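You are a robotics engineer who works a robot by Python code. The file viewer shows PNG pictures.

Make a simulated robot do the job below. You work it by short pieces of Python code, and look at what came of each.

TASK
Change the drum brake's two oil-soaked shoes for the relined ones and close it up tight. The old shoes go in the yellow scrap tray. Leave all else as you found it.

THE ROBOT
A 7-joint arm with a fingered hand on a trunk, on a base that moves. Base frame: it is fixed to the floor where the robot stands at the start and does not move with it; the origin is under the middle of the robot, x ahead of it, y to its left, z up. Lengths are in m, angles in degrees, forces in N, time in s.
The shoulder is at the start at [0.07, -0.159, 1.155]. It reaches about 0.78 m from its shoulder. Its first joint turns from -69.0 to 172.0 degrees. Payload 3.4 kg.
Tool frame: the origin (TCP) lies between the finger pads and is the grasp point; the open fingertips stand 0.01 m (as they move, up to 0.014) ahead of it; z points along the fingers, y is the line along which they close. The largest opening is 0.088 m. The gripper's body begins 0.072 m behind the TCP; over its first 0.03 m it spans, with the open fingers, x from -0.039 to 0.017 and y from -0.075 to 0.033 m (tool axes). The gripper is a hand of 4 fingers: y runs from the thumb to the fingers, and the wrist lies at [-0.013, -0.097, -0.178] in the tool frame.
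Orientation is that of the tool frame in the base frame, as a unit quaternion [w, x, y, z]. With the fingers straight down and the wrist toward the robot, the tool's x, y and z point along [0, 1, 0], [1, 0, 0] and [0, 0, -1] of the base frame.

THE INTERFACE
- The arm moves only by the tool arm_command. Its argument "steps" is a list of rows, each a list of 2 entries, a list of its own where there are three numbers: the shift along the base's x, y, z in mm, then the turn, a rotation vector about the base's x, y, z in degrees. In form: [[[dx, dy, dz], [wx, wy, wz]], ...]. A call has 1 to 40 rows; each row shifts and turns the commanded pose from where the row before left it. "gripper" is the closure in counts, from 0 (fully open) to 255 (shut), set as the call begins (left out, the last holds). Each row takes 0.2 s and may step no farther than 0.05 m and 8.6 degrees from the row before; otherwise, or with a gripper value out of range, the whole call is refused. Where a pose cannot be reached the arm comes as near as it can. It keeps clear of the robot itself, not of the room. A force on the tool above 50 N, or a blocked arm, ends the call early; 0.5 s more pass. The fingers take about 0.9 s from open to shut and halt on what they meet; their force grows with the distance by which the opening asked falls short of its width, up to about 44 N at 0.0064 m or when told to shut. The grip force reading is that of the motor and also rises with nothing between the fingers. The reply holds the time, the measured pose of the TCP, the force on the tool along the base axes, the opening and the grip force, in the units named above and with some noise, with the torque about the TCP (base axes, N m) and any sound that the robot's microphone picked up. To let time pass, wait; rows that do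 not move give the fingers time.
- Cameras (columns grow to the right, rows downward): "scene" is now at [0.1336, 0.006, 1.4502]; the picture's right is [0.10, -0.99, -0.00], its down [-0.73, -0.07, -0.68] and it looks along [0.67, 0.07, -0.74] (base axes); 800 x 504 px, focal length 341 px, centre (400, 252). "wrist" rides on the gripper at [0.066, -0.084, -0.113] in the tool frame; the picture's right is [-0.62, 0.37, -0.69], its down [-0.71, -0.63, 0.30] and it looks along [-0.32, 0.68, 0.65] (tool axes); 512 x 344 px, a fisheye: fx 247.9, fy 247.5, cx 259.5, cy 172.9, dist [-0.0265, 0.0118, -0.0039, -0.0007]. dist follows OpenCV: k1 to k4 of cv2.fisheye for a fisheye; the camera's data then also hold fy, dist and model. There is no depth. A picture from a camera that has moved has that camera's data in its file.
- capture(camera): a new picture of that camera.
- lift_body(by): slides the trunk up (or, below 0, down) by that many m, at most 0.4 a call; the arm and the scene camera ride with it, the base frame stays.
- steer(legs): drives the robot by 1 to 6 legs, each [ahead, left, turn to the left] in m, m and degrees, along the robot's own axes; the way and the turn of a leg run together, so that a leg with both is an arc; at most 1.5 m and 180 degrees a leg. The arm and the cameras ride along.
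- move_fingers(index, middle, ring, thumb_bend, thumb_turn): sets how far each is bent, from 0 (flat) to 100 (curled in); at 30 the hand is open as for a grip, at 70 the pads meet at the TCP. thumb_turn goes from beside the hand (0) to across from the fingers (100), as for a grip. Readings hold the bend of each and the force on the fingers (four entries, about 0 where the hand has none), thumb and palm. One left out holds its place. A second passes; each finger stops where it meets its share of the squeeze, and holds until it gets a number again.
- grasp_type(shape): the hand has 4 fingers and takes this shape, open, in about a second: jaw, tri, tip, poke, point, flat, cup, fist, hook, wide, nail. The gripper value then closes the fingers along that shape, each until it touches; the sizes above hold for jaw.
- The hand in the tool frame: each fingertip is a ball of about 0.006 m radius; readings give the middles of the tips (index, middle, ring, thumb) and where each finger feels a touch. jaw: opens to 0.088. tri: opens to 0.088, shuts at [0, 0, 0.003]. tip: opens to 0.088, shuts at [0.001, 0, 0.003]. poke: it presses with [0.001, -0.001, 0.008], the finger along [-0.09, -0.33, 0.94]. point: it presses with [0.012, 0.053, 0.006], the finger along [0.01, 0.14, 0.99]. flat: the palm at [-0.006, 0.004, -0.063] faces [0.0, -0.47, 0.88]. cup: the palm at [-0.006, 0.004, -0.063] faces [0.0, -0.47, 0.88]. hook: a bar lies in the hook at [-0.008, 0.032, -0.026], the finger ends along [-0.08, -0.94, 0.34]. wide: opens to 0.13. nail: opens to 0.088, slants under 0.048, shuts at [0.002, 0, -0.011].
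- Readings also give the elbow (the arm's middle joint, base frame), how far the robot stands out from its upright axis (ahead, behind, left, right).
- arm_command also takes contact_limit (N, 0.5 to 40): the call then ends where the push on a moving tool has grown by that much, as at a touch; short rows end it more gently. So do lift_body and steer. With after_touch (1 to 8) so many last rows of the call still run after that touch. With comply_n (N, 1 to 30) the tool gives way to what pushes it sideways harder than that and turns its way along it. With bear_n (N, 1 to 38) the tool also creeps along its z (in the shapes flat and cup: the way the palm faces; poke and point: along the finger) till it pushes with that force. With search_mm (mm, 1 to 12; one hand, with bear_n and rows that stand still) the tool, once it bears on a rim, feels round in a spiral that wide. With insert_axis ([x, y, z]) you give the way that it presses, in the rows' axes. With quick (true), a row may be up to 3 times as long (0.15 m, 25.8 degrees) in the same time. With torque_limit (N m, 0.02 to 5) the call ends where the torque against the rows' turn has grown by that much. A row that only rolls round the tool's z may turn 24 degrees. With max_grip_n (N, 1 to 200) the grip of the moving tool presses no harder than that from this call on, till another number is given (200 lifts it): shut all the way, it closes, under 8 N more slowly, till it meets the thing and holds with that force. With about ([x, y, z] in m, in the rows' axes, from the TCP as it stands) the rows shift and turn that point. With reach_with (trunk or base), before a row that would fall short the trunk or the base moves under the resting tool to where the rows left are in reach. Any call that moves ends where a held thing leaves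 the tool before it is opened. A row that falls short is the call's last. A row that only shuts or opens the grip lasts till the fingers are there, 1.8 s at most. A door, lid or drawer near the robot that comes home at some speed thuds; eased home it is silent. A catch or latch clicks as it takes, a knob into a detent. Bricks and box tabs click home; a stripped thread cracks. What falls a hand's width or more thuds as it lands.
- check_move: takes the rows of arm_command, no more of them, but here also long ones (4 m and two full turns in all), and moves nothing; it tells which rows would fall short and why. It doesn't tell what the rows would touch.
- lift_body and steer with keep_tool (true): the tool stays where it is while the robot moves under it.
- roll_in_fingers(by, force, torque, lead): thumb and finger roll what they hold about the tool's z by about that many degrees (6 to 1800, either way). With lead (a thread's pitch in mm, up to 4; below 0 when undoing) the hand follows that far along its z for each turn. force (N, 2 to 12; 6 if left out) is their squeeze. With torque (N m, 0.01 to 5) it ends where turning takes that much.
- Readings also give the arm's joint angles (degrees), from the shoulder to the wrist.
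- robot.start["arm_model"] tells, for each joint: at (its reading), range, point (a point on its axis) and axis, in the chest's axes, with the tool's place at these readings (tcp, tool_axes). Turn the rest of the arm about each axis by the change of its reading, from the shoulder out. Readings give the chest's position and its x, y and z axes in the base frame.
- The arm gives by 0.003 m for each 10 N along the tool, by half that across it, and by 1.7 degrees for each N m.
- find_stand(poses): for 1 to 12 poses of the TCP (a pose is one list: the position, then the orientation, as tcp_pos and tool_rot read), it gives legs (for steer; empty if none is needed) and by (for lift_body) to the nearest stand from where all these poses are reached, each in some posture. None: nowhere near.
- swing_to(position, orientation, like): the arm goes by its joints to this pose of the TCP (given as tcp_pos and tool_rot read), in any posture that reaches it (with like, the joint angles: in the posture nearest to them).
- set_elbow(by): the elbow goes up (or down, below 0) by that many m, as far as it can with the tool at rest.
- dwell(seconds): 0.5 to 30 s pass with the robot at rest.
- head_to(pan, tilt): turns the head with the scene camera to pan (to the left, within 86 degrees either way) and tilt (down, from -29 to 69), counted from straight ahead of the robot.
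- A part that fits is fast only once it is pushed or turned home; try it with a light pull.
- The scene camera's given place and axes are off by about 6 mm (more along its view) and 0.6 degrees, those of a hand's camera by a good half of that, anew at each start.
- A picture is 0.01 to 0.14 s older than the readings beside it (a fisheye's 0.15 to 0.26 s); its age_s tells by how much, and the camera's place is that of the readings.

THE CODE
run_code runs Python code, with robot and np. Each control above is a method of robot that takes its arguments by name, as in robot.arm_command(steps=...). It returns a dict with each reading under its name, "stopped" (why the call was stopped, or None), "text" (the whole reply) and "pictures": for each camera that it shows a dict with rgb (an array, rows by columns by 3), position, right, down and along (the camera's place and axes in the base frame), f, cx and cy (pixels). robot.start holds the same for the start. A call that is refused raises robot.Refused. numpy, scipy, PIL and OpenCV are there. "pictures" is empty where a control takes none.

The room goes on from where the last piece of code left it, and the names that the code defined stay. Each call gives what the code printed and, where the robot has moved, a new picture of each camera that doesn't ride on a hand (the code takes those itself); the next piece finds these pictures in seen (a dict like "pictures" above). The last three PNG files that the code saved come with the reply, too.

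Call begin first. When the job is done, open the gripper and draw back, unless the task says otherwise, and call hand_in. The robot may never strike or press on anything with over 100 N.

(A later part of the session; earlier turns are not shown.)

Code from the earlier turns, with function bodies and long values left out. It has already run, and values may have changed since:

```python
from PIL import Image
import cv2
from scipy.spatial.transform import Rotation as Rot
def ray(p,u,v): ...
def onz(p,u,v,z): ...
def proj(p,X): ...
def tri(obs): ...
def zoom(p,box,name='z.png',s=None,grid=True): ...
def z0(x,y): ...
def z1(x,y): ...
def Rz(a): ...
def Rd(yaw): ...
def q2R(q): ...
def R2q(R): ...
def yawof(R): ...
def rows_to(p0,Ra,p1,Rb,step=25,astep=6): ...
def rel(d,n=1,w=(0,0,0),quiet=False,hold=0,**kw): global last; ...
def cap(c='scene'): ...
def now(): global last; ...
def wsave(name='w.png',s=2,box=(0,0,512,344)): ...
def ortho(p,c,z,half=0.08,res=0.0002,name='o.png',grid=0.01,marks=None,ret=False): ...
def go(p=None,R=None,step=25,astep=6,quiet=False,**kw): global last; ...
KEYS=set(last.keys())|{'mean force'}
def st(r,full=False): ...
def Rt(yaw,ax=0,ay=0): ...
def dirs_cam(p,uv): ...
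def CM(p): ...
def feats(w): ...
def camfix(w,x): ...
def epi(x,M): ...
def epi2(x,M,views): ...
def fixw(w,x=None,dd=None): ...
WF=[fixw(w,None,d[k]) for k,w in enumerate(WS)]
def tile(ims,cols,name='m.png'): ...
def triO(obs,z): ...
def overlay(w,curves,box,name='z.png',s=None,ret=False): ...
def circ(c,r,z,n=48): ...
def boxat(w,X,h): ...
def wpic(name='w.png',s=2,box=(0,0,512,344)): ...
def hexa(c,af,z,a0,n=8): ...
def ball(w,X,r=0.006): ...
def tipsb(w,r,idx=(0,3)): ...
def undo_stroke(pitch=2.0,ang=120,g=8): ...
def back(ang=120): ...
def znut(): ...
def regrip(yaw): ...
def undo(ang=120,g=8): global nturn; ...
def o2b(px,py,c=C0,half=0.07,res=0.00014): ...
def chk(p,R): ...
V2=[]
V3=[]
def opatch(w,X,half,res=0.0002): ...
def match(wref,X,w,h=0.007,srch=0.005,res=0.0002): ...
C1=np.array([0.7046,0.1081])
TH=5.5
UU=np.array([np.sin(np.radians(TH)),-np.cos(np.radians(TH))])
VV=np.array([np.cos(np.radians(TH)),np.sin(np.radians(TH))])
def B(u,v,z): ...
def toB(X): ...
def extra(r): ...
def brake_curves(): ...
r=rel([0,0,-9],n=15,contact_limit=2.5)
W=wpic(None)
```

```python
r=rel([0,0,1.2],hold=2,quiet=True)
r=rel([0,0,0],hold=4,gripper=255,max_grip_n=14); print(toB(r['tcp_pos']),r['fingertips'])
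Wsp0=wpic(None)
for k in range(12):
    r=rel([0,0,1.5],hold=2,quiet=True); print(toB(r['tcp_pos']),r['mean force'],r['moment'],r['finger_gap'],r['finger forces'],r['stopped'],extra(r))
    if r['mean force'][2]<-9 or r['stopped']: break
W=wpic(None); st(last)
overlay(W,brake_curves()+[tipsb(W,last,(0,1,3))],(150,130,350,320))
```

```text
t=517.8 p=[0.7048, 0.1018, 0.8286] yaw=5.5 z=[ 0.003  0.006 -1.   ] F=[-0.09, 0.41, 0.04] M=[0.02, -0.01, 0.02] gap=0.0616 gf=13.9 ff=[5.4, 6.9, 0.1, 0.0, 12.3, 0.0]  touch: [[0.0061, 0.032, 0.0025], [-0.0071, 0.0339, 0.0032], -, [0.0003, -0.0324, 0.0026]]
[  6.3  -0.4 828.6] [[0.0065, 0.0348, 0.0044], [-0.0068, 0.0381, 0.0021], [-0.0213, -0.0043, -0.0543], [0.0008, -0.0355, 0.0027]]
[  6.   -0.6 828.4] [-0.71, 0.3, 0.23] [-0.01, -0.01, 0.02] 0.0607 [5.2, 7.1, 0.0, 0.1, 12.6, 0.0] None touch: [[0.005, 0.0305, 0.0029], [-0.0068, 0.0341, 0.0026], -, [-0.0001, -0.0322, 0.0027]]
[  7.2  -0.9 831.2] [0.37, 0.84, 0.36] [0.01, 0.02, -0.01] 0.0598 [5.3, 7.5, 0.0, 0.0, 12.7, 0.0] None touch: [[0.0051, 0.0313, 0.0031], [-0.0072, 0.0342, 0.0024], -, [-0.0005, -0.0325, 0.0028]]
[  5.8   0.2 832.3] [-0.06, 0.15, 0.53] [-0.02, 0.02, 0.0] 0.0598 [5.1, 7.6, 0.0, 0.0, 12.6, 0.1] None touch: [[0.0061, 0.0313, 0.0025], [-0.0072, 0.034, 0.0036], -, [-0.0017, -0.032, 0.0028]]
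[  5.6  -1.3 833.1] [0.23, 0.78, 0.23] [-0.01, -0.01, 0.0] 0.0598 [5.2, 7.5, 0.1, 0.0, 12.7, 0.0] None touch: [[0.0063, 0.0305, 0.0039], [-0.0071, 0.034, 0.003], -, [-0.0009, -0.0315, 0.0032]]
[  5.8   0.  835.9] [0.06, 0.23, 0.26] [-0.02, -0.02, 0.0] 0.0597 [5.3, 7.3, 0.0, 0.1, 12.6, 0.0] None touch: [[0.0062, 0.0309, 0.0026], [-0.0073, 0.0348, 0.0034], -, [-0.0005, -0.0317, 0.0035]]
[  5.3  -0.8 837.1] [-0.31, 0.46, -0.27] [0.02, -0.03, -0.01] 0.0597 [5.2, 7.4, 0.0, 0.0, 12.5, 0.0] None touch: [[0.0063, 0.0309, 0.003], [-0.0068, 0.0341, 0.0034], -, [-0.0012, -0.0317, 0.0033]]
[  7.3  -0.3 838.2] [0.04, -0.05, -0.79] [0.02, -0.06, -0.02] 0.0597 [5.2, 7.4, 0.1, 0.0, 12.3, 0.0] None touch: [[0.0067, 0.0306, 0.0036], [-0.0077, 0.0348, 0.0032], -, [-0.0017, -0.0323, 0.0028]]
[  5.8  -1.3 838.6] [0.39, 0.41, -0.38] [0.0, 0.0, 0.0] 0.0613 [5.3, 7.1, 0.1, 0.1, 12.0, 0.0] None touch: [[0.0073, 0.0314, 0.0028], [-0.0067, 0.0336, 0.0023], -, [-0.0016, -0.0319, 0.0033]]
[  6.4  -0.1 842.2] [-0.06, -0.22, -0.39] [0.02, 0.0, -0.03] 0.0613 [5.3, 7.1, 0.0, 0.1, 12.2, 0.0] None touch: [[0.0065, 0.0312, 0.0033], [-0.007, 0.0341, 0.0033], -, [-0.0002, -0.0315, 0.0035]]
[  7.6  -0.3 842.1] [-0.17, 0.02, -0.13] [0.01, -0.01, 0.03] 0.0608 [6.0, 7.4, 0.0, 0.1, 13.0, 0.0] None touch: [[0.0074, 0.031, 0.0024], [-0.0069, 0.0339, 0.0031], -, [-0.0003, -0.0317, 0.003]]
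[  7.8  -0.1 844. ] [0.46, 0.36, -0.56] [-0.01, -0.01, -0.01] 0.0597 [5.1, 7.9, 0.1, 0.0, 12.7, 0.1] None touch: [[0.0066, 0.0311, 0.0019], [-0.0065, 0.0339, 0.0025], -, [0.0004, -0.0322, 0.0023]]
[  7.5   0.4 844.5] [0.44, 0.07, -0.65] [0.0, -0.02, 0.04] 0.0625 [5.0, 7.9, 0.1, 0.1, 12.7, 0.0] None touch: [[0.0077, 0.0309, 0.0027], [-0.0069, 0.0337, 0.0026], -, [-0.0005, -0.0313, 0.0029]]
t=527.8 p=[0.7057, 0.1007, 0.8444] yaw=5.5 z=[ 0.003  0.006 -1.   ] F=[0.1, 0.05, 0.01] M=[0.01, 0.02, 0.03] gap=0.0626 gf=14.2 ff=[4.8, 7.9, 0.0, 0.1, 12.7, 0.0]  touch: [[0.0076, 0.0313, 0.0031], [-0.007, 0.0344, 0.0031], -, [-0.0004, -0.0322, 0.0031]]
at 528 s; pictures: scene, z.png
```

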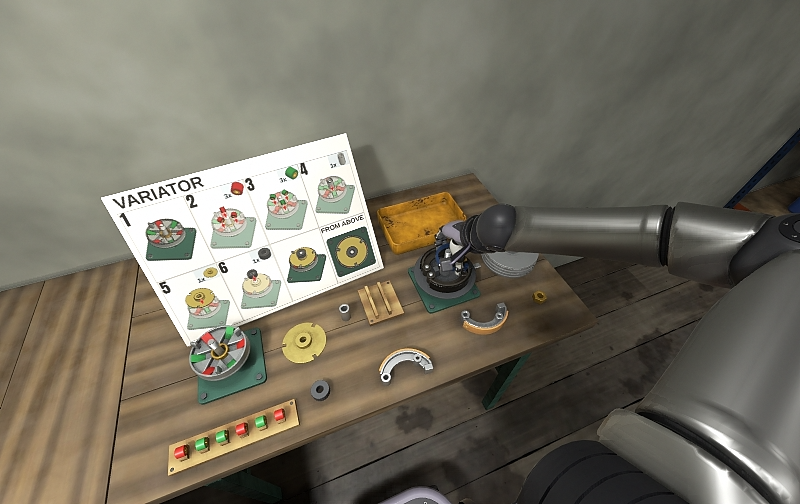

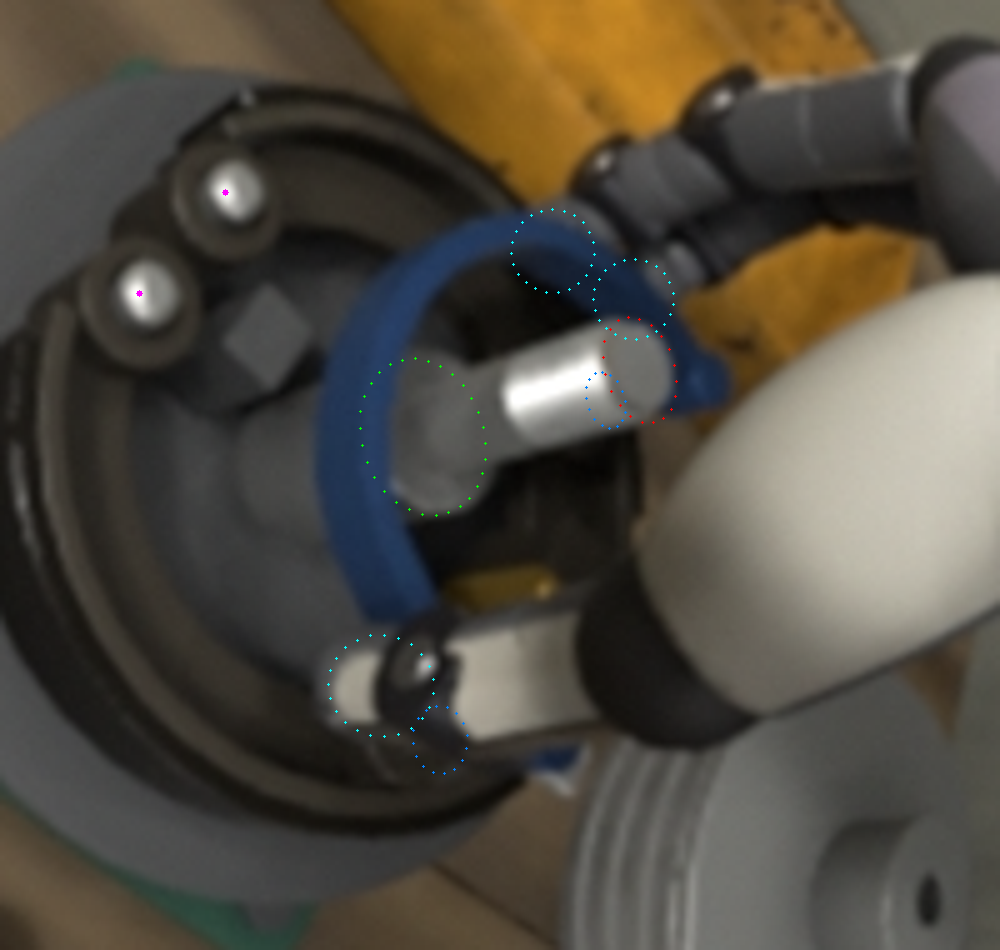

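```python
r=rel([0,0,65],n=13,hold=1,contact_limit=4)
for nm,v in {'Rfar':[(732.5,251.7),(732.5,252.5),(734,251.5),(732,251.5),None,(735.7,251)],'Lfar':[(730.5,280),(730.3,281.5),(731.7,280),(729.7,280),None,(733.7,279.7)],'screw':[(648.6,276),(649.5,273.3),(646.5,277.2),(649.7,276.3),(646,274.3),(644,277.7)],'screw2':[(726.3,223.5),(727.6,220.6),(724.7,224.7),(728,223.5),None,(721.2,225.3)]}.items():
    print(nm,*triO([(WF[k],*a) for k,a in zip((1,2,4,8,13,14),v) if a],0.78))
r=go([0.695,0.235,0.91],TH,step=12)
r=go([0.69,0.243,0.83],TH,step=10)
W=wpic('w.png',box=(130,110,370,330),s=4)
S=cap(); u,v=proj(S,last['tcp_pos'])[0]; zoom(S,(int(u)-50,int(v)-40,int(u)+50,int(v)+60),'s.png')
```

```text
t=530.9 p=[0.7047, 0.1022, 0.9099] yaw=5.5 z=[ 0.005  0.006 -1.   ] F=[0.4, 0.7, 0.1] M=[0.0, 0.01, 0.03] gap=0.0609 gf=14.0 ff=[5.1, 7.6, 0.1, 0.0, 12.7, 0.0]  touch: [[0.0072, 0.0315, 0.0019], [-0.0079, 0.0342, 0.0032], -, [-0.0011, -0.0319, 0.0031]]
Rfar [0.7302 0.2494 0.7846] [0.3, 0.3, 0.4, 0.2, 0.2]
Lfar [0.7278 0.2772 0.7851] [0.2, 0.1, 0.3, 0.2, 0.2]
screw [0.6512 0.2824 0.7694] [0.2, 0.1, 0.1, 0.2, 0.1, 0.3]
screw2 [0.7323 0.2276 0.7694] [0.3, 0.2, 0.3, 0.1, 0.1]
t=534.2 p=[0.6951, 0.2344, 0.9104] yaw=5.4 z=[ 0.003  0.006 -1.   ] F=[0.4, -0.3, 0.2] M=[-0.02, 0.01, 0.0] gap=0.0596 gf=13.8 ff=[6.0, 6.9, 0.0, 0.1, 12.6, 0.1]  touch: [[0.0059, 0.0309, 0.0007], [-0.009, 0.0335, 0.0024], -, [-0.0007, -0.0311, 0.003]]
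t=537.1 p=[0.6903, 0.2426, 0.8305] yaw=5.4 z=[-0.001 -0.001 -1.   ] F=[-0.1, -0.4, -1.1] M=[0.0, 0.0, 0.01] gap=0.0587 gf=13.7 ff=[5.5, 7.0, 0.0, 0.1, 12.6, 0.0]  touch: [[0.0061, 0.0317, 0.0004], [-0.0081, 0.0343, 0.0022], -, [-0.0008, -0.0327, 0.0031]]
at 538 s; pictures: scene, w.png, s.png
```

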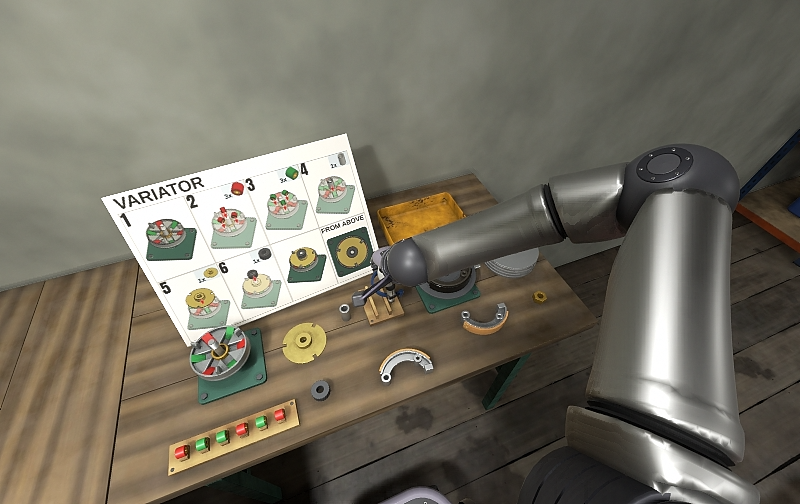

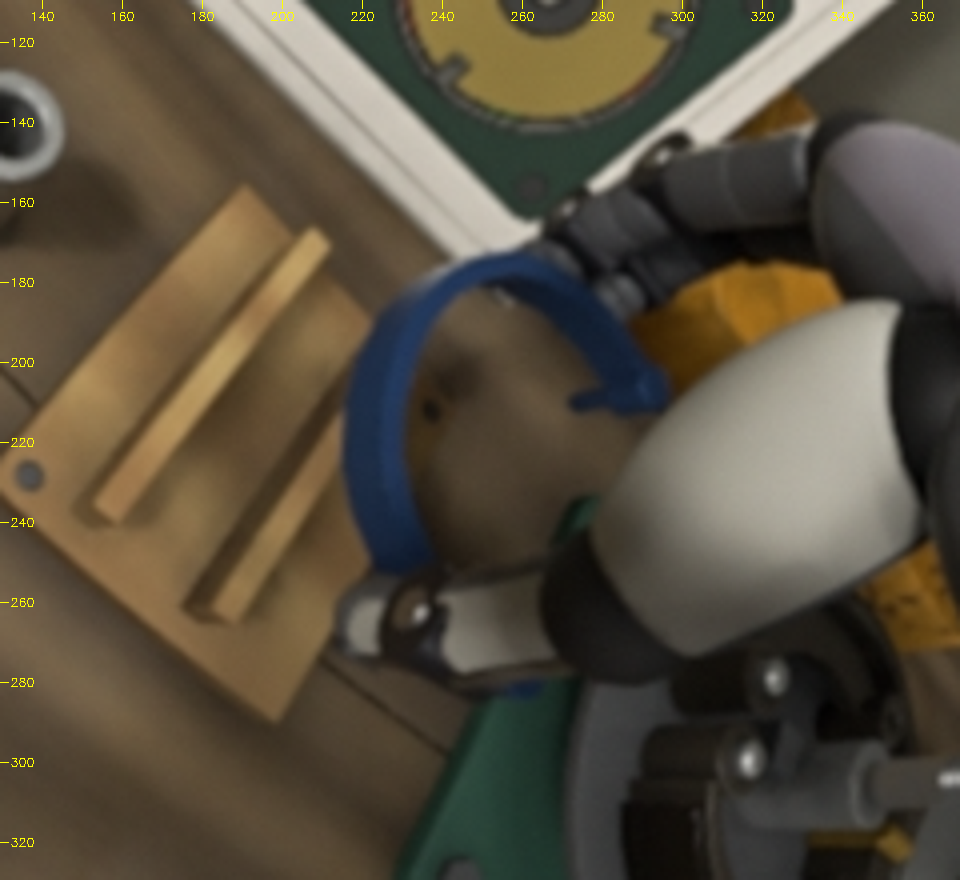

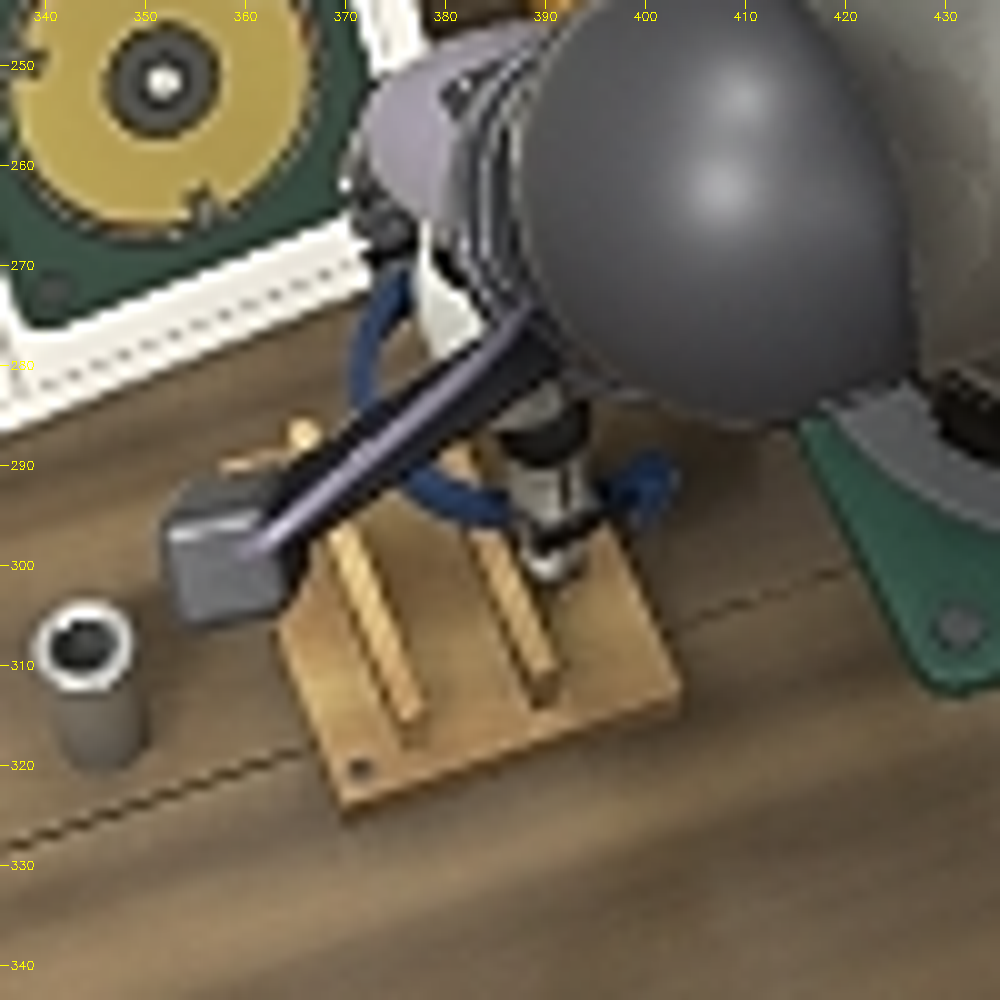

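```python
r=rel([0,0,0],hold=1,gripper=255,max_grip_n=8)
# centre line of the spring, from a top-down view
w=V3[2]; im=ortho(w,C1,0.831,half=0.06,res=0.0002,name=None,ret=True,grid=0).astype(int)
mask=(im[...,2]-im[...,0]>45)
ii,jj=np.nonzero(mask); P=np.stack([C1[0]+0.06-(ii+.5)*0.0002,C1[1]+0.06-(jj+.5)*0.0002],-1); UVs=np.stack([(P-C1)@UU,(P-C1)@VV],-1)*1000
ang=np.degrees(np.arctan2(UVs[:,1],-(UVs[:,0]-10))); rad=np.hypot(UVs[:,0]-10,UVs[:,1])
for a in range(-120,1,10):
    m=abs(ang-a)<1.5
    if m.any(): 
        r0,r1=rad[m].min(),rad[m].max(); rc=(r0+r1)/2; print(a,round(r1-r0,1),round(10-rc*np.cos(np.radians(a)),1),round(rc*np.sin(np.radians(a)),1))
```

```text
t=538.7 p=[0.6902, 0.2426, 0.8306] yaw=5.4 z=[-0.001 -0.001 -1.   ] F=[-0.24, 0.07, -0.49] M=[0.02, -0.03, 0.02] gap=0.0275 gf=0.2 ff=[0.0, 0.0, 0.0, 0.0, 0.0, 0.1] STOP stopped in row 2: the held thing left the tool; the commanded pose is now the measured one 
-120 7.2 27.3 -29.9
-110 7.1 21.7 -32.2
-100 4.5 15.6 -31.8
-90 4.7 10.0 -31.9
-80 4.7 4.5 -31.2
-70 4.8 -0.8 -29.7
-60 4.9 -5.9 -27.5
-50 4.9 -10.8 -24.8
-40 5.0 -15.1 -21.1
-30 5.0 -18.3 -16.4
-20 5.3 -20.6 -11.2
-10 4.7 -22.1 -5.7
0 4.5 -22.9 0.0
at 539 s; pictures: scene
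```

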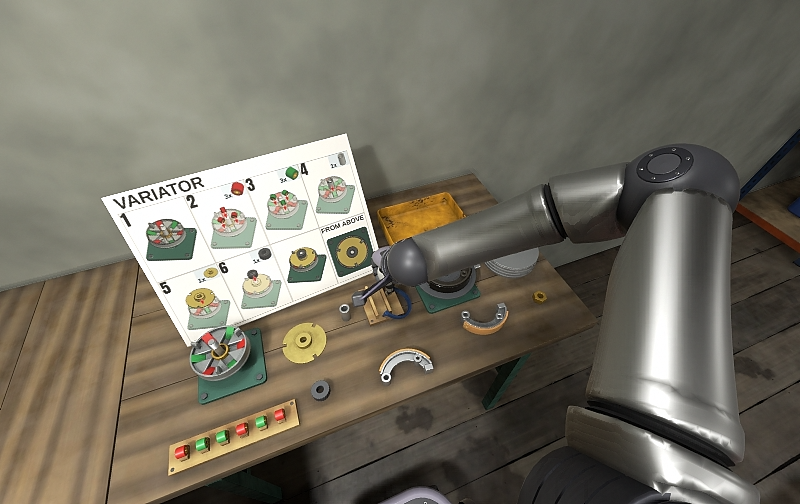

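```python
r=rel([0,0,30],n=3,gripper=0)
Vs=[]
for pos,yaw in [([0.69,0.20,0.86],5.5),([0.72,0.21,0.86],40),([0.70,0.22,0.88],80)]:
    r=go(pos,yaw,quiet=True); Vs.append(wpic(None))
tile([overlay(w,[],boxat(w,[0.685,0.23,0.775],70),None,s=4,ret=True) for w in Vs]+[ortho(w,(0.685,0.235),0.775,half=0.056,res=0.0002,name=None,ret=True) for w in Vs],3)
S=cap(); u,v=proj(S,[0.685,0.23,0.77])[0]; zoom(S,(int(u)-50,int(v)-50,int(u)+50,int(v)+50),'s.png')
```

```text
t=540.7 p=[0.6907, 0.2428, 0.8605] yaw=5.5 z=[-0.001 -0.001 -1.   ] F=[-1.0, 0.7, 0.5] M=[0.0, 0.0, 0.01] gap=0.0804 gf=0.0 ff=[0.0, 0.0, 0.0, 0.0, 0.1, 0.0]
at 550 s; pictures: scene, m.png, s.png
```

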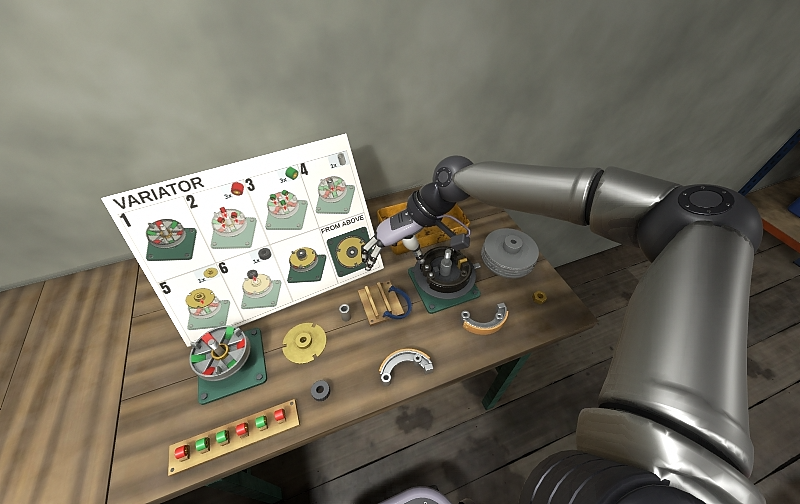

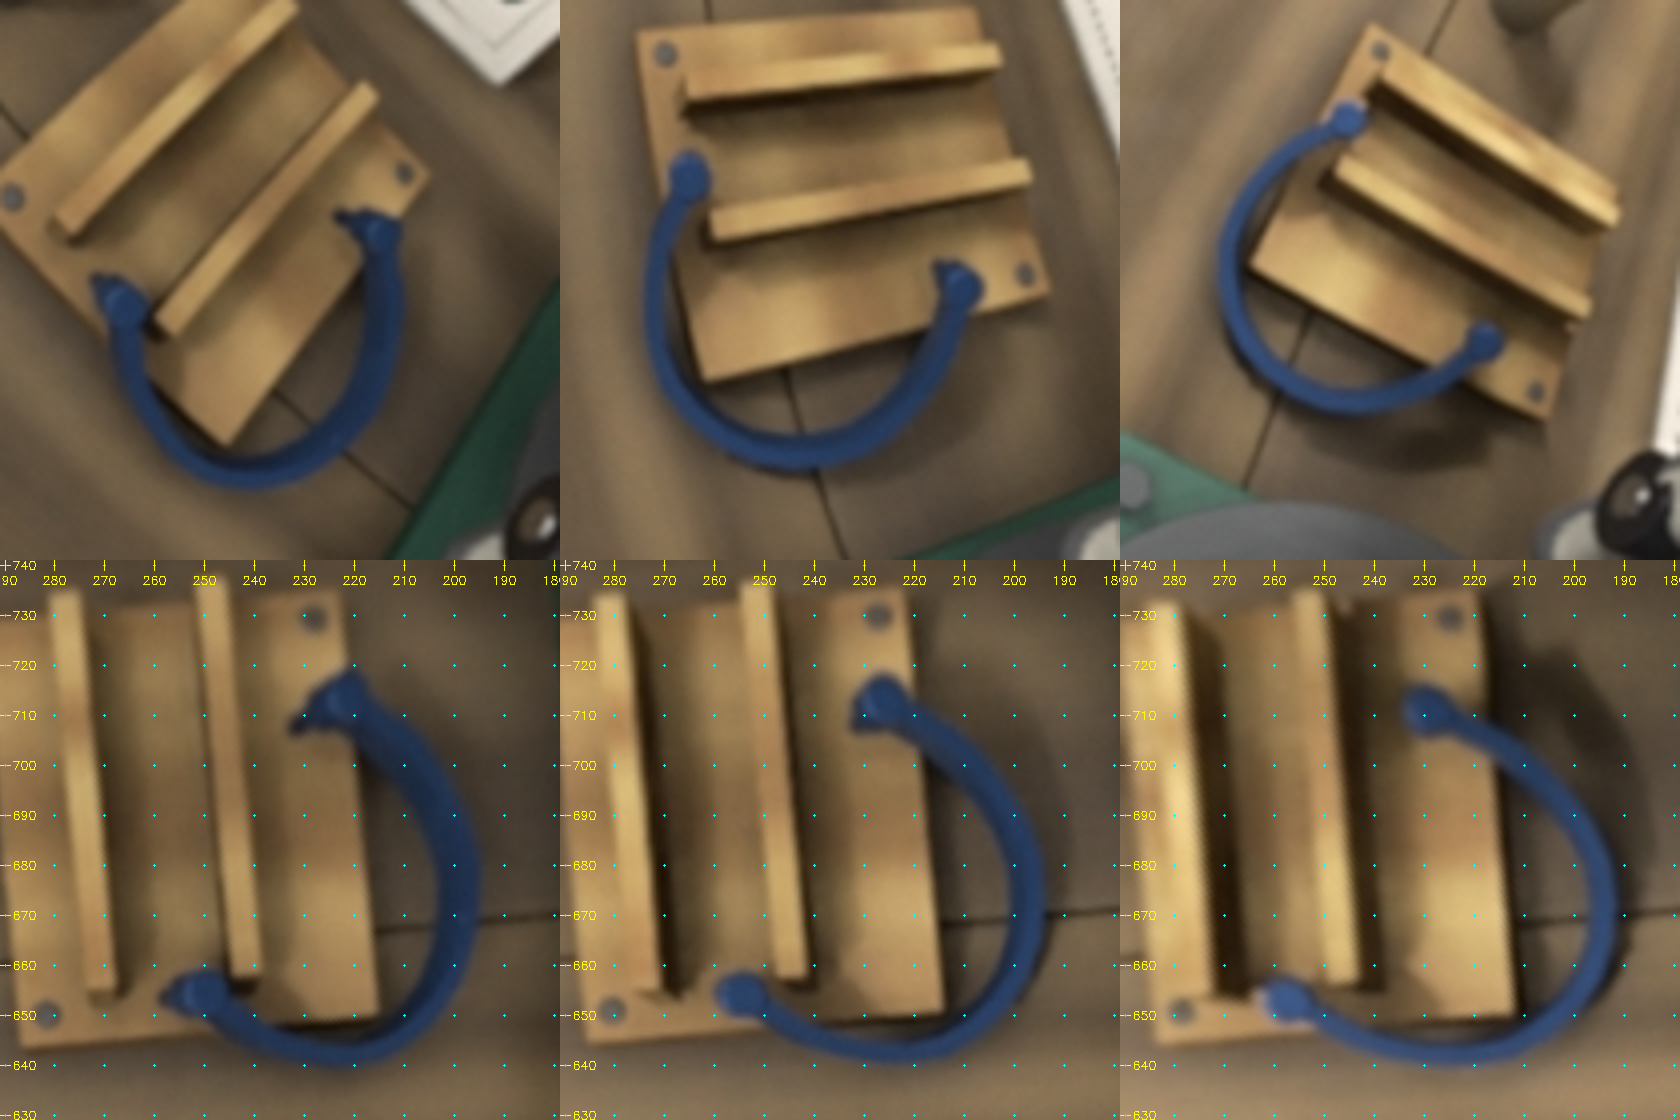

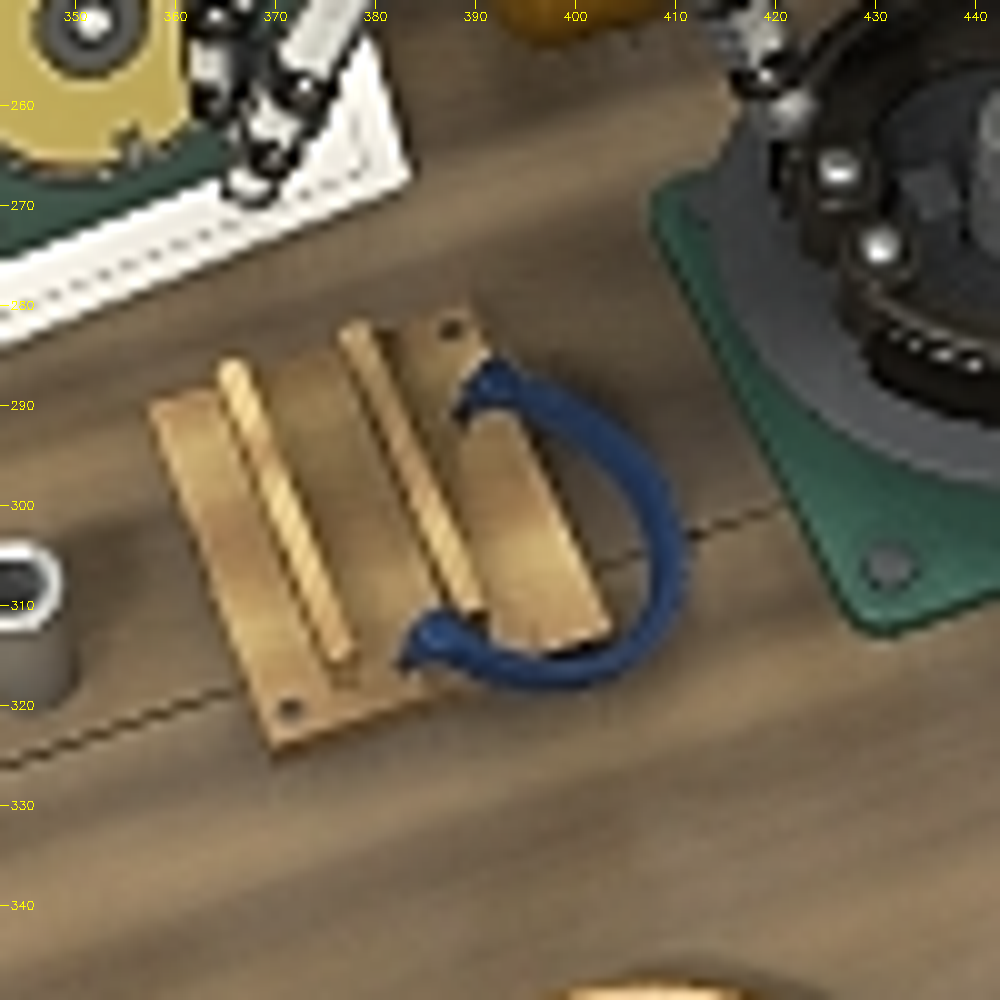

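```python
from scipy.interpolate import splprep,splev
from scipy.ndimage import gaussian_filter
half_=[(-22.5,0),(-21.8,5.7),(-20.3,11),(-18,16.2),(-14.8,20.8),(-10.6,24.5),(-5.7,27.2),(-0.7,29.4),(4.5,30.8),(10,31.5),(15.6,31.6),(21,31.4),(25.3,31)]
cl=np.array([(u,-v) for u,v in half_[:0:-1]]+half_)
tck,_=splprep(cl.T,s=0.5); tt=np.linspace(0,1,33); CL=np.array(splev(tt,tck)).T; DN=np.array(splev(tt,tck,der=1)).T; DN/=np.linalg.norm(DN,axis=1,keepdims=True); NN=np.stack([DN[:,1],-DN[:,0]],1)
def cyl(c,r0,r1,z0,z1,n=12):
    a=np.linspace(0,2*np.pi,n,endpoint=False)
    return np.vstack([np.stack([c[0]+r*np.cos(a),c[1]+r*np.sin(a),np.full(n,z)],-1) for r,z in ((r0,z0),(r1,z1))])
def spring_parts(h=10,pl=10,wd=4.7,pr=2.0):
    parts=[]
    for k in range(len(CL)-1):
        parts.append(np.array([[*(CL[j]+s*wd/2*NN[j]),z] for j in (k,k+1) for s in (1,-1) for z in (0,-h)]))
    for s in (1,-1):
        parts.append(cyl((25.3,31*s),4.5,4.5,0.3,-h)); parts.append(cyl((25.3,31*s),pr,pr*0.7,-h,-h-pl))
    return [p/1000 for p in parts]
def render(w,parts,R,t,box,ss=4):
    x0,y0,x1,y1=box; m=np.zeros(((y1-y0)*ss,(x1-x0)*ss),np.uint8)
    uv=(proj(w,np.vstack(parts)@R.T+t)-[x0,y0]+.5)*ss-.5; i=0
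    for p in parts:
        q=np.round(uv[i:i+len(p)]*16).astype(np.int32); i+=len(p)
        cv2.fillConvexPoly(m,cv2.convexHull(q),255,cv2.LINE_AA,4)
    return cv2.resize(m,(x1-x0,y1-y0),interpolation=cv2.INTER_AREA)/255.
def blue(w,box):
    a=w['rgb'][box[1]:box[3],box[0]:box[2]].astype(float); s=(a[...,2]-a[...,0])/(a.sum(-1)+30)
    return np.clip((s+0.02)/0.2,0,1)
def fit_spring(views,R,t,hs=60,masks=None,shape=None,sig=(3,1.2),free=None):
    boxes=[]
    for w in views:
        b=boxat(w,t,hs); boxes.append((max(b[0],0),max(b[1],0),min(b[2],512),min(b[3],344)))
    obs=[blue(w,b) for w,b in zip(views,boxes)]
    mk=[np.ones_like(o) if masks is None else masks[i][b[1]:b[3],b[0]:b[2]] for i,(o,b) in enumerate(zip(obs,boxes))]
    x=np.zeros(6 if shape is None else 8)
    def pose(x): return R@Rot.from_rotvec(np.radians(x[3:6]*2)).as_matrix(),t+x[:3]/1000
    for sg in sig:
        def f(x):
            parts=SP if shape is None else spring_parts(shape[0]+x[6],shape[1]+x[7])
            Rr,tr=pose(x); return np.concatenate([gaussian_filter((gaussian_filter(render(w,parts,Rr,tr,b),0.8)-o)*m,sg).ravel() for w,b,o,m in zip(views,boxes,obs,mk)])
        for it in range(8):
            e=f(x);J=np.stack([(f(x+dx*0.25)-f(x-dx*0.25))/0.5 for dx in np.eye(len(x))],1)
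            stp=-np.linalg.solve(J.T@J+0.02*np.eye(len(x)),J.T@e); x=x+stp
            if abs(stp).max()<0.03: break
    return (*pose(x),x,float((f(x)**2).sum()))
def outline(w,parts,R,t,box,s=5):
    x0,y0,x1,y1=box
    im=np.array(Image.fromarray(w['rgb']).crop(box).resize(((x1-x0)*s,(y1-y0)*s),Image.BICUBIC))
    m=cv2.resize(render(w,parts,R,t,box).astype(np.float32),None,fx=s,fy=s,interpolation=cv2.INTER_CUBIC)>0.5
    cs,_=cv2.findContours(m.astype(np.uint8),cv2.RETR_LIST,cv2.CHAIN_APPROX_NONE); cv2.drawContours(im,cs,-1,(255,255,0),1); return im
SP=spring_parts()
Rg=Rz(66)@Rot.from_euler('y',-22,degrees=True).as_matrix(); tg=np.array([0.673,0.220,0.778])
Rs,ts,x,c=fit_spring(Vs,Rg,tg,hs=70,shape=(10,10),sig=(5,2,1)); print(x,c,ts,Rot.from_matrix(Rs).as_euler('ZYX',degrees=True))
SP=spring_parts(10+x[6],10+x[7])
tile([outline(w,SP,Rs,ts,boxat(w,ts,60),4) for w in Vs],3)
print('lowest',(np.vstack(SP)@Rs.T+ts)[:,2].min(),[ (SP[k][12:].mean(0)@Rs.T+ts) for k in (-1,-3)])
```

```text
[-3.782  -3.1426 -1.9426  0.3325 -1.9014 -0.6602 -4.9923 -4.0878] 468.9550964903342 [0.6692 0.2169 0.7761] [ 64.5102 -25.7881   1.2691]
lowest 0.7607759028144859 [array([0.709 , 0.2287, 0.7766]), array([0.6527, 0.2549, 0.7779])]
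at 550 s; pictures: m.png
```

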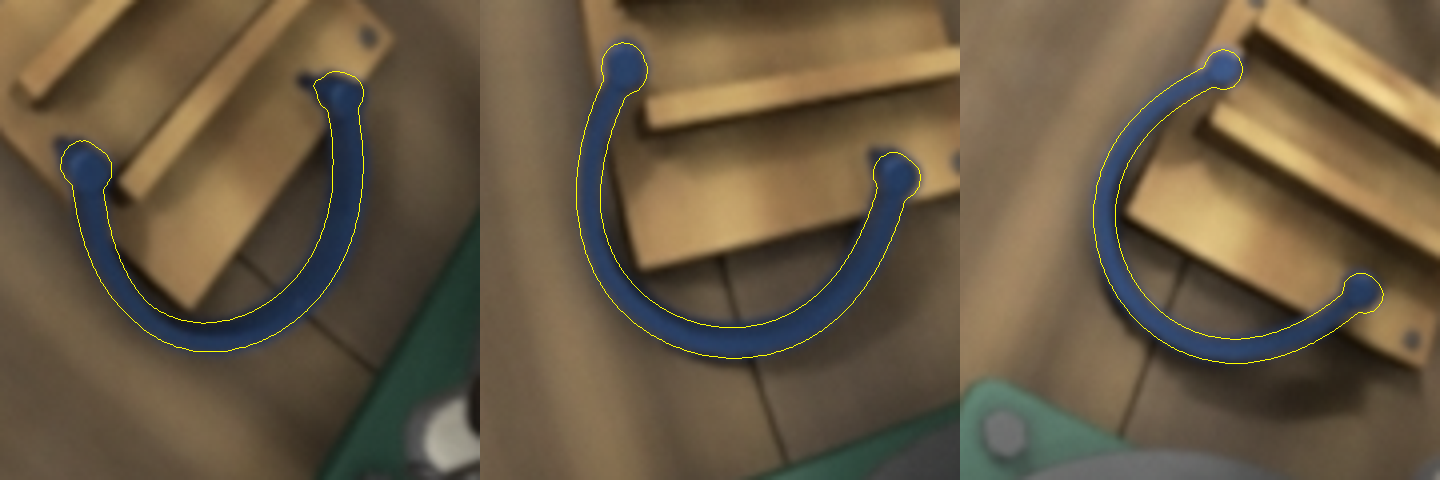

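```python
def blue(w,box):
    a=w['rgb'][box[1]:box[3],box[0]:box[2]].astype(float); s=(a[...,2]-a[...,0]*0.8)/(a[...,1]+8)
    return np.clip((s-0.25)/0.45,0,1)
RB=Rz(TH-90)
ims=[]
for w in (V2[1],V2[2],V2[3]):
    b=boxat(w,B(0,0,0.827),45)
    ims.append(outline(w,spring_parts(8,0.1),RB,B(0,0,0.831),b,6))
for w in (V2[1],V2[2],V2[3]):
    b=boxat(w,B(0,0,0.827),45)
    ims.append(cv2.resize((np.dstack([blue(w,b)]*3)*255).astype(np.uint8),None,fx=6,fy=6,interpolation=cv2.INTER_CUBIC))
tile(ims,3)
Rs,ts,x,c=fit_spring(Vs,Rs,ts,hs=70,shape=(8,11),sig=(2,1)); print(x,c,ts,Rot.from_matrix(Rs).as_euler('ZYX',degrees=True))
SP=spring_parts(8+x[6],11+x[7])
tile([outline(w,SP,Rs,ts,boxat(w,ts,60),4) for w in Vs],3,'b.png')
print('lowest',(np.vstack(SP)@Rs.T+ts)[:,2].min(),[ (SP[k][12:].mean(0)@Rs.T+ts) for k in (-1,-3)])
```

```text
[ 0.0794  0.1258 -0.3264  0.019   0.0004  0.0183 -3.7783 -5.3186] 147.2611914643567 [0.6693 0.217  0.7757] [ 64.5508 -25.7881   1.2895]
lowest 0.7611570694893274 [array([0.7089, 0.2285, 0.7772]), array([0.6526, 0.2546, 0.7785])]
at 550 s; pictures: m.png, b.png
```

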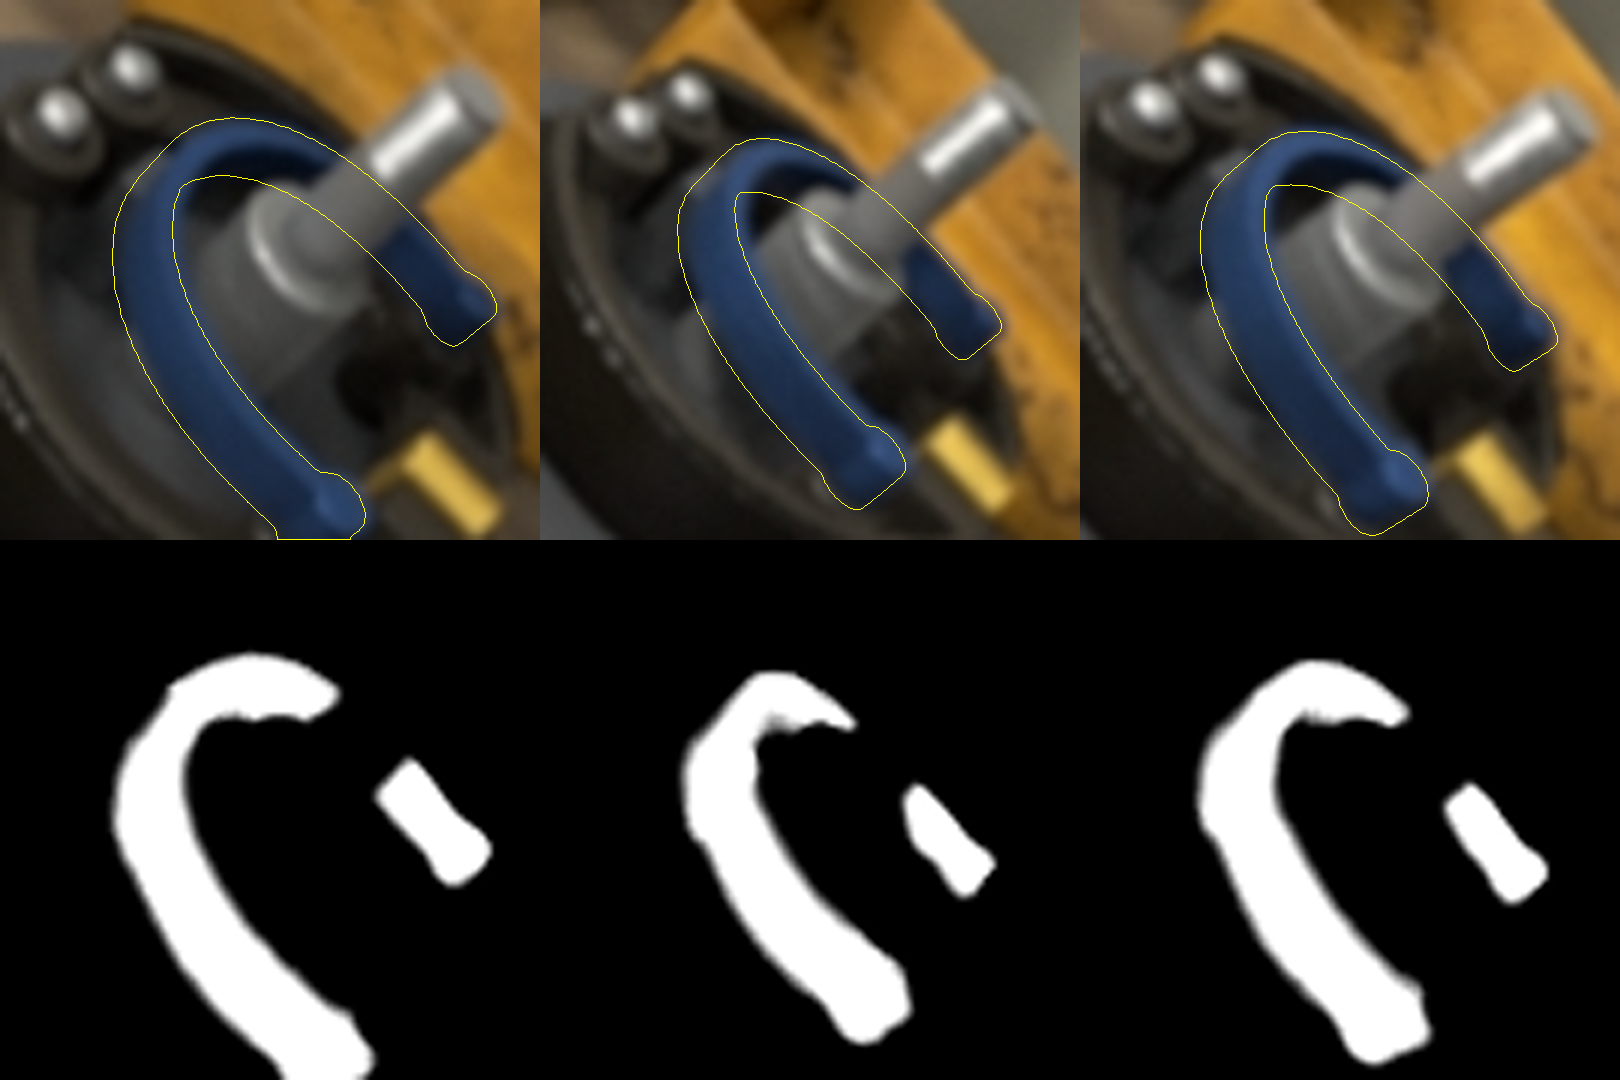

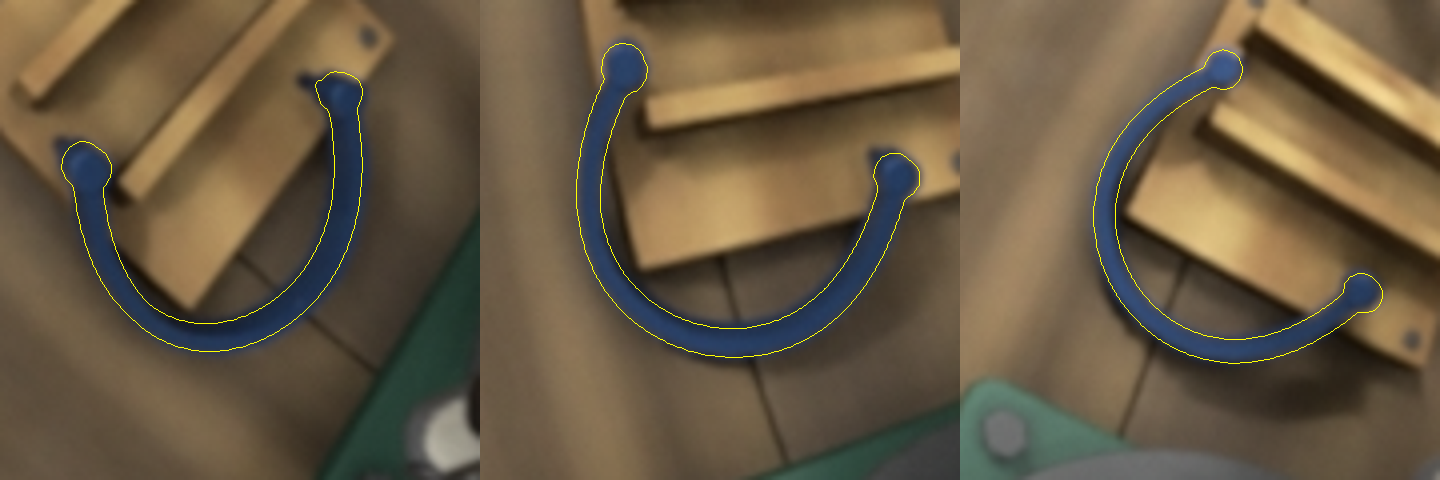

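```python
def blue(w,box):
    a=w['rgb'][box[1]:box[3],box[0]:box[2]].astype(float); s=(a[...,2]-a[...,0]*0.8)/(a[...,1]+8)
    return np.clip((s+0.05)/0.5,0,1)
SP=spring_parts(8,12,pr=2.2)
Rs,ts,x,c=fit_spring(Vs,Rs,ts,hs=70,sig=(2,1)); print(x,c,ts,Rot.from_matrix(Rs).as_euler('ZYX',degrees=True))
tile([outline(w,SP,Rs,ts,boxat(w,ts,60),4) for w in Vs],3,'b.png')
print('lowest',(np.vstack(SP)@Rs.T+ts)[:,2].min(),[ (SP[k][12:].mean(0)@Rs.T+ts) for k in (-1,-3)])
gp=Rs@np.array([0.013,0,-0.004])+ts; print('grip',gp,[Rs@np.array([0.013,s*0.034,-0.004])+ts for s in (1,-1)])
r=go([gp[0],gp[1],0.88],20,quiet=True); r=robot.grasp_type(shape='tip')
r=go([gp[0],gp[1],0.86],-25.5); print(r['joint angles'],r['text'].split('\n')[-1])
z=[0,0,0]
print(robot.check_move(steps=[[[0,0,-85],z],[[0,0,50],z],[[0,0,0],[0,0,100]],[[0,0,0],[0,0,90]],[[15,15,-40],z]])['text'])
```

```text
[-0.5552 -0.7433  1.892  -0.0142 -0.444  -0.0925] 1810.2330807696474 [0.6687 0.2162 0.7776] [ 64.3217 -26.6715   1.3622]
lowest 0.7593601216287337 [array([0.7101, 0.2318, 0.7705]), array([0.6539, 0.258 , 0.7718])]
grip [0.6745 0.2284 0.7799] [array([0.6437, 0.2428, 0.7806]), array([0.7053, 0.214 , 0.7792])]
t=559.1 p=[0.6745, 0.228, 0.8605] yaw=-25.4 z=[ 0.001  0.006 -1.   ] F=[0.0, -0.3, -0.4] M=[-0.01, -0.01, -0.03] gap=0.0826 gf=0.0 ff=[0.0, 0.0, 0.0, 0.0, 0.1, 0.0]  
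[121.0, 43.5, 40.8, 121.6, -123.2, -68.0, 117.2] head pan, tilt: [-22.1, 50.0]
every row is in reach
fingertips at the last pose, as now bent (base frame): [[0.642, 0.257, 0.784], [0.694, 0.25, 0.824], [0.701, 0.262, 0.831], [0.738, 0.23, 0.784]]
at 559 s; pictures: scene, b.png
```

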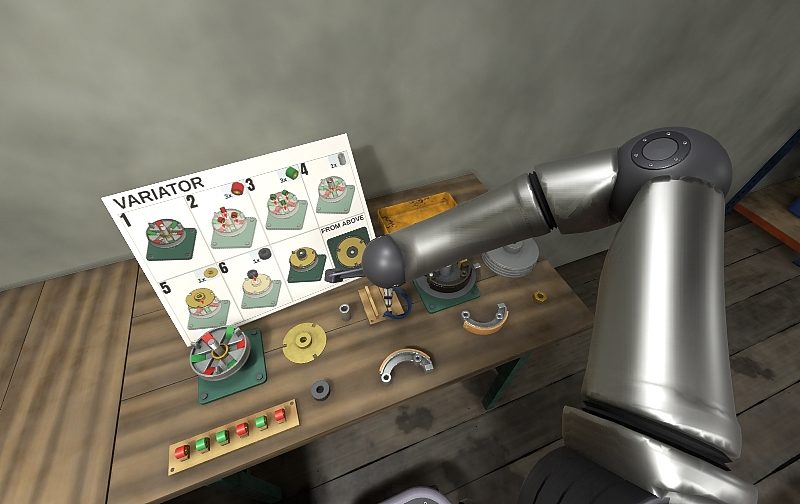

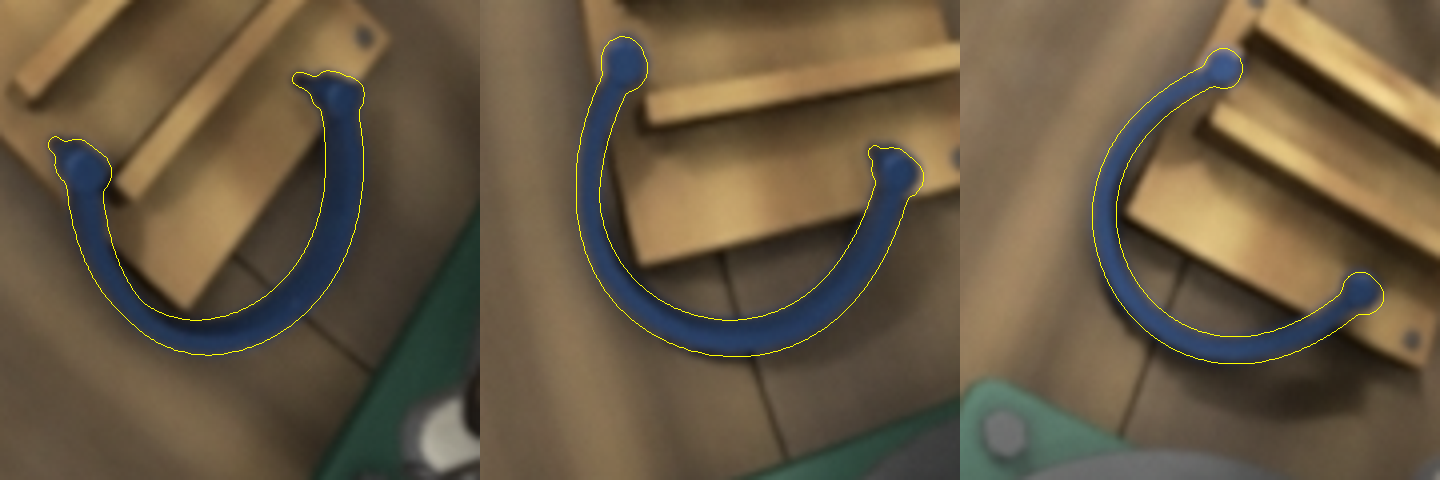

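```python
r=go([0.68,0.24,0.86],-25.5,quiet=True)
for k in range(5):
    r=rel([0,0,0],n=8,w=(0,0,39),quiet=True,contact_limit=6); print(r['time_s'],r['tcp_pos'],round(yawof(q2R(r['tool_rot'])),1),r['joint angles'],r['elbow'],r['stopped'])
    if r['stopped']: break
W=wpic('w.png')
```

```text
562.5 [0.6795, 0.24, 0.8597] 13.5 [125.8, 51.5, 33.7, 121.5, -129.4, -40.5, 81.2] [0.45, -0.0006, 1.1965] None
564.8 [0.6796, 0.2403, 0.8596] 52.4 [128.4, 53.1, 28.5, 111.2, -70.2, -19.1, -10.4] [0.4419, -0.0109, 1.1942] None
567.0 [0.6795, 0.2403, 0.8606] 91.6 [106.6, 55.3, 55.1, 92.9, -42.9, -50.6, -72.8] [0.4627, -0.007, 1.1407] None
569.2 [0.6804, 0.2419, 0.8615] 130.3 [100.0, 42.3, 60.5, 74.1, -38.1, -78.6, -107.5] [0.5051, 0.0477, 1.1281] None
571.3 [0.6808, 0.2417, 0.8612] 169.6 [96.5, 29.7, 62.1, 62.1, -47.0, -98.8, -138.0] [0.533, 0.1011, 1.1229] None
at 572 s; pictures: scene, w.png
```

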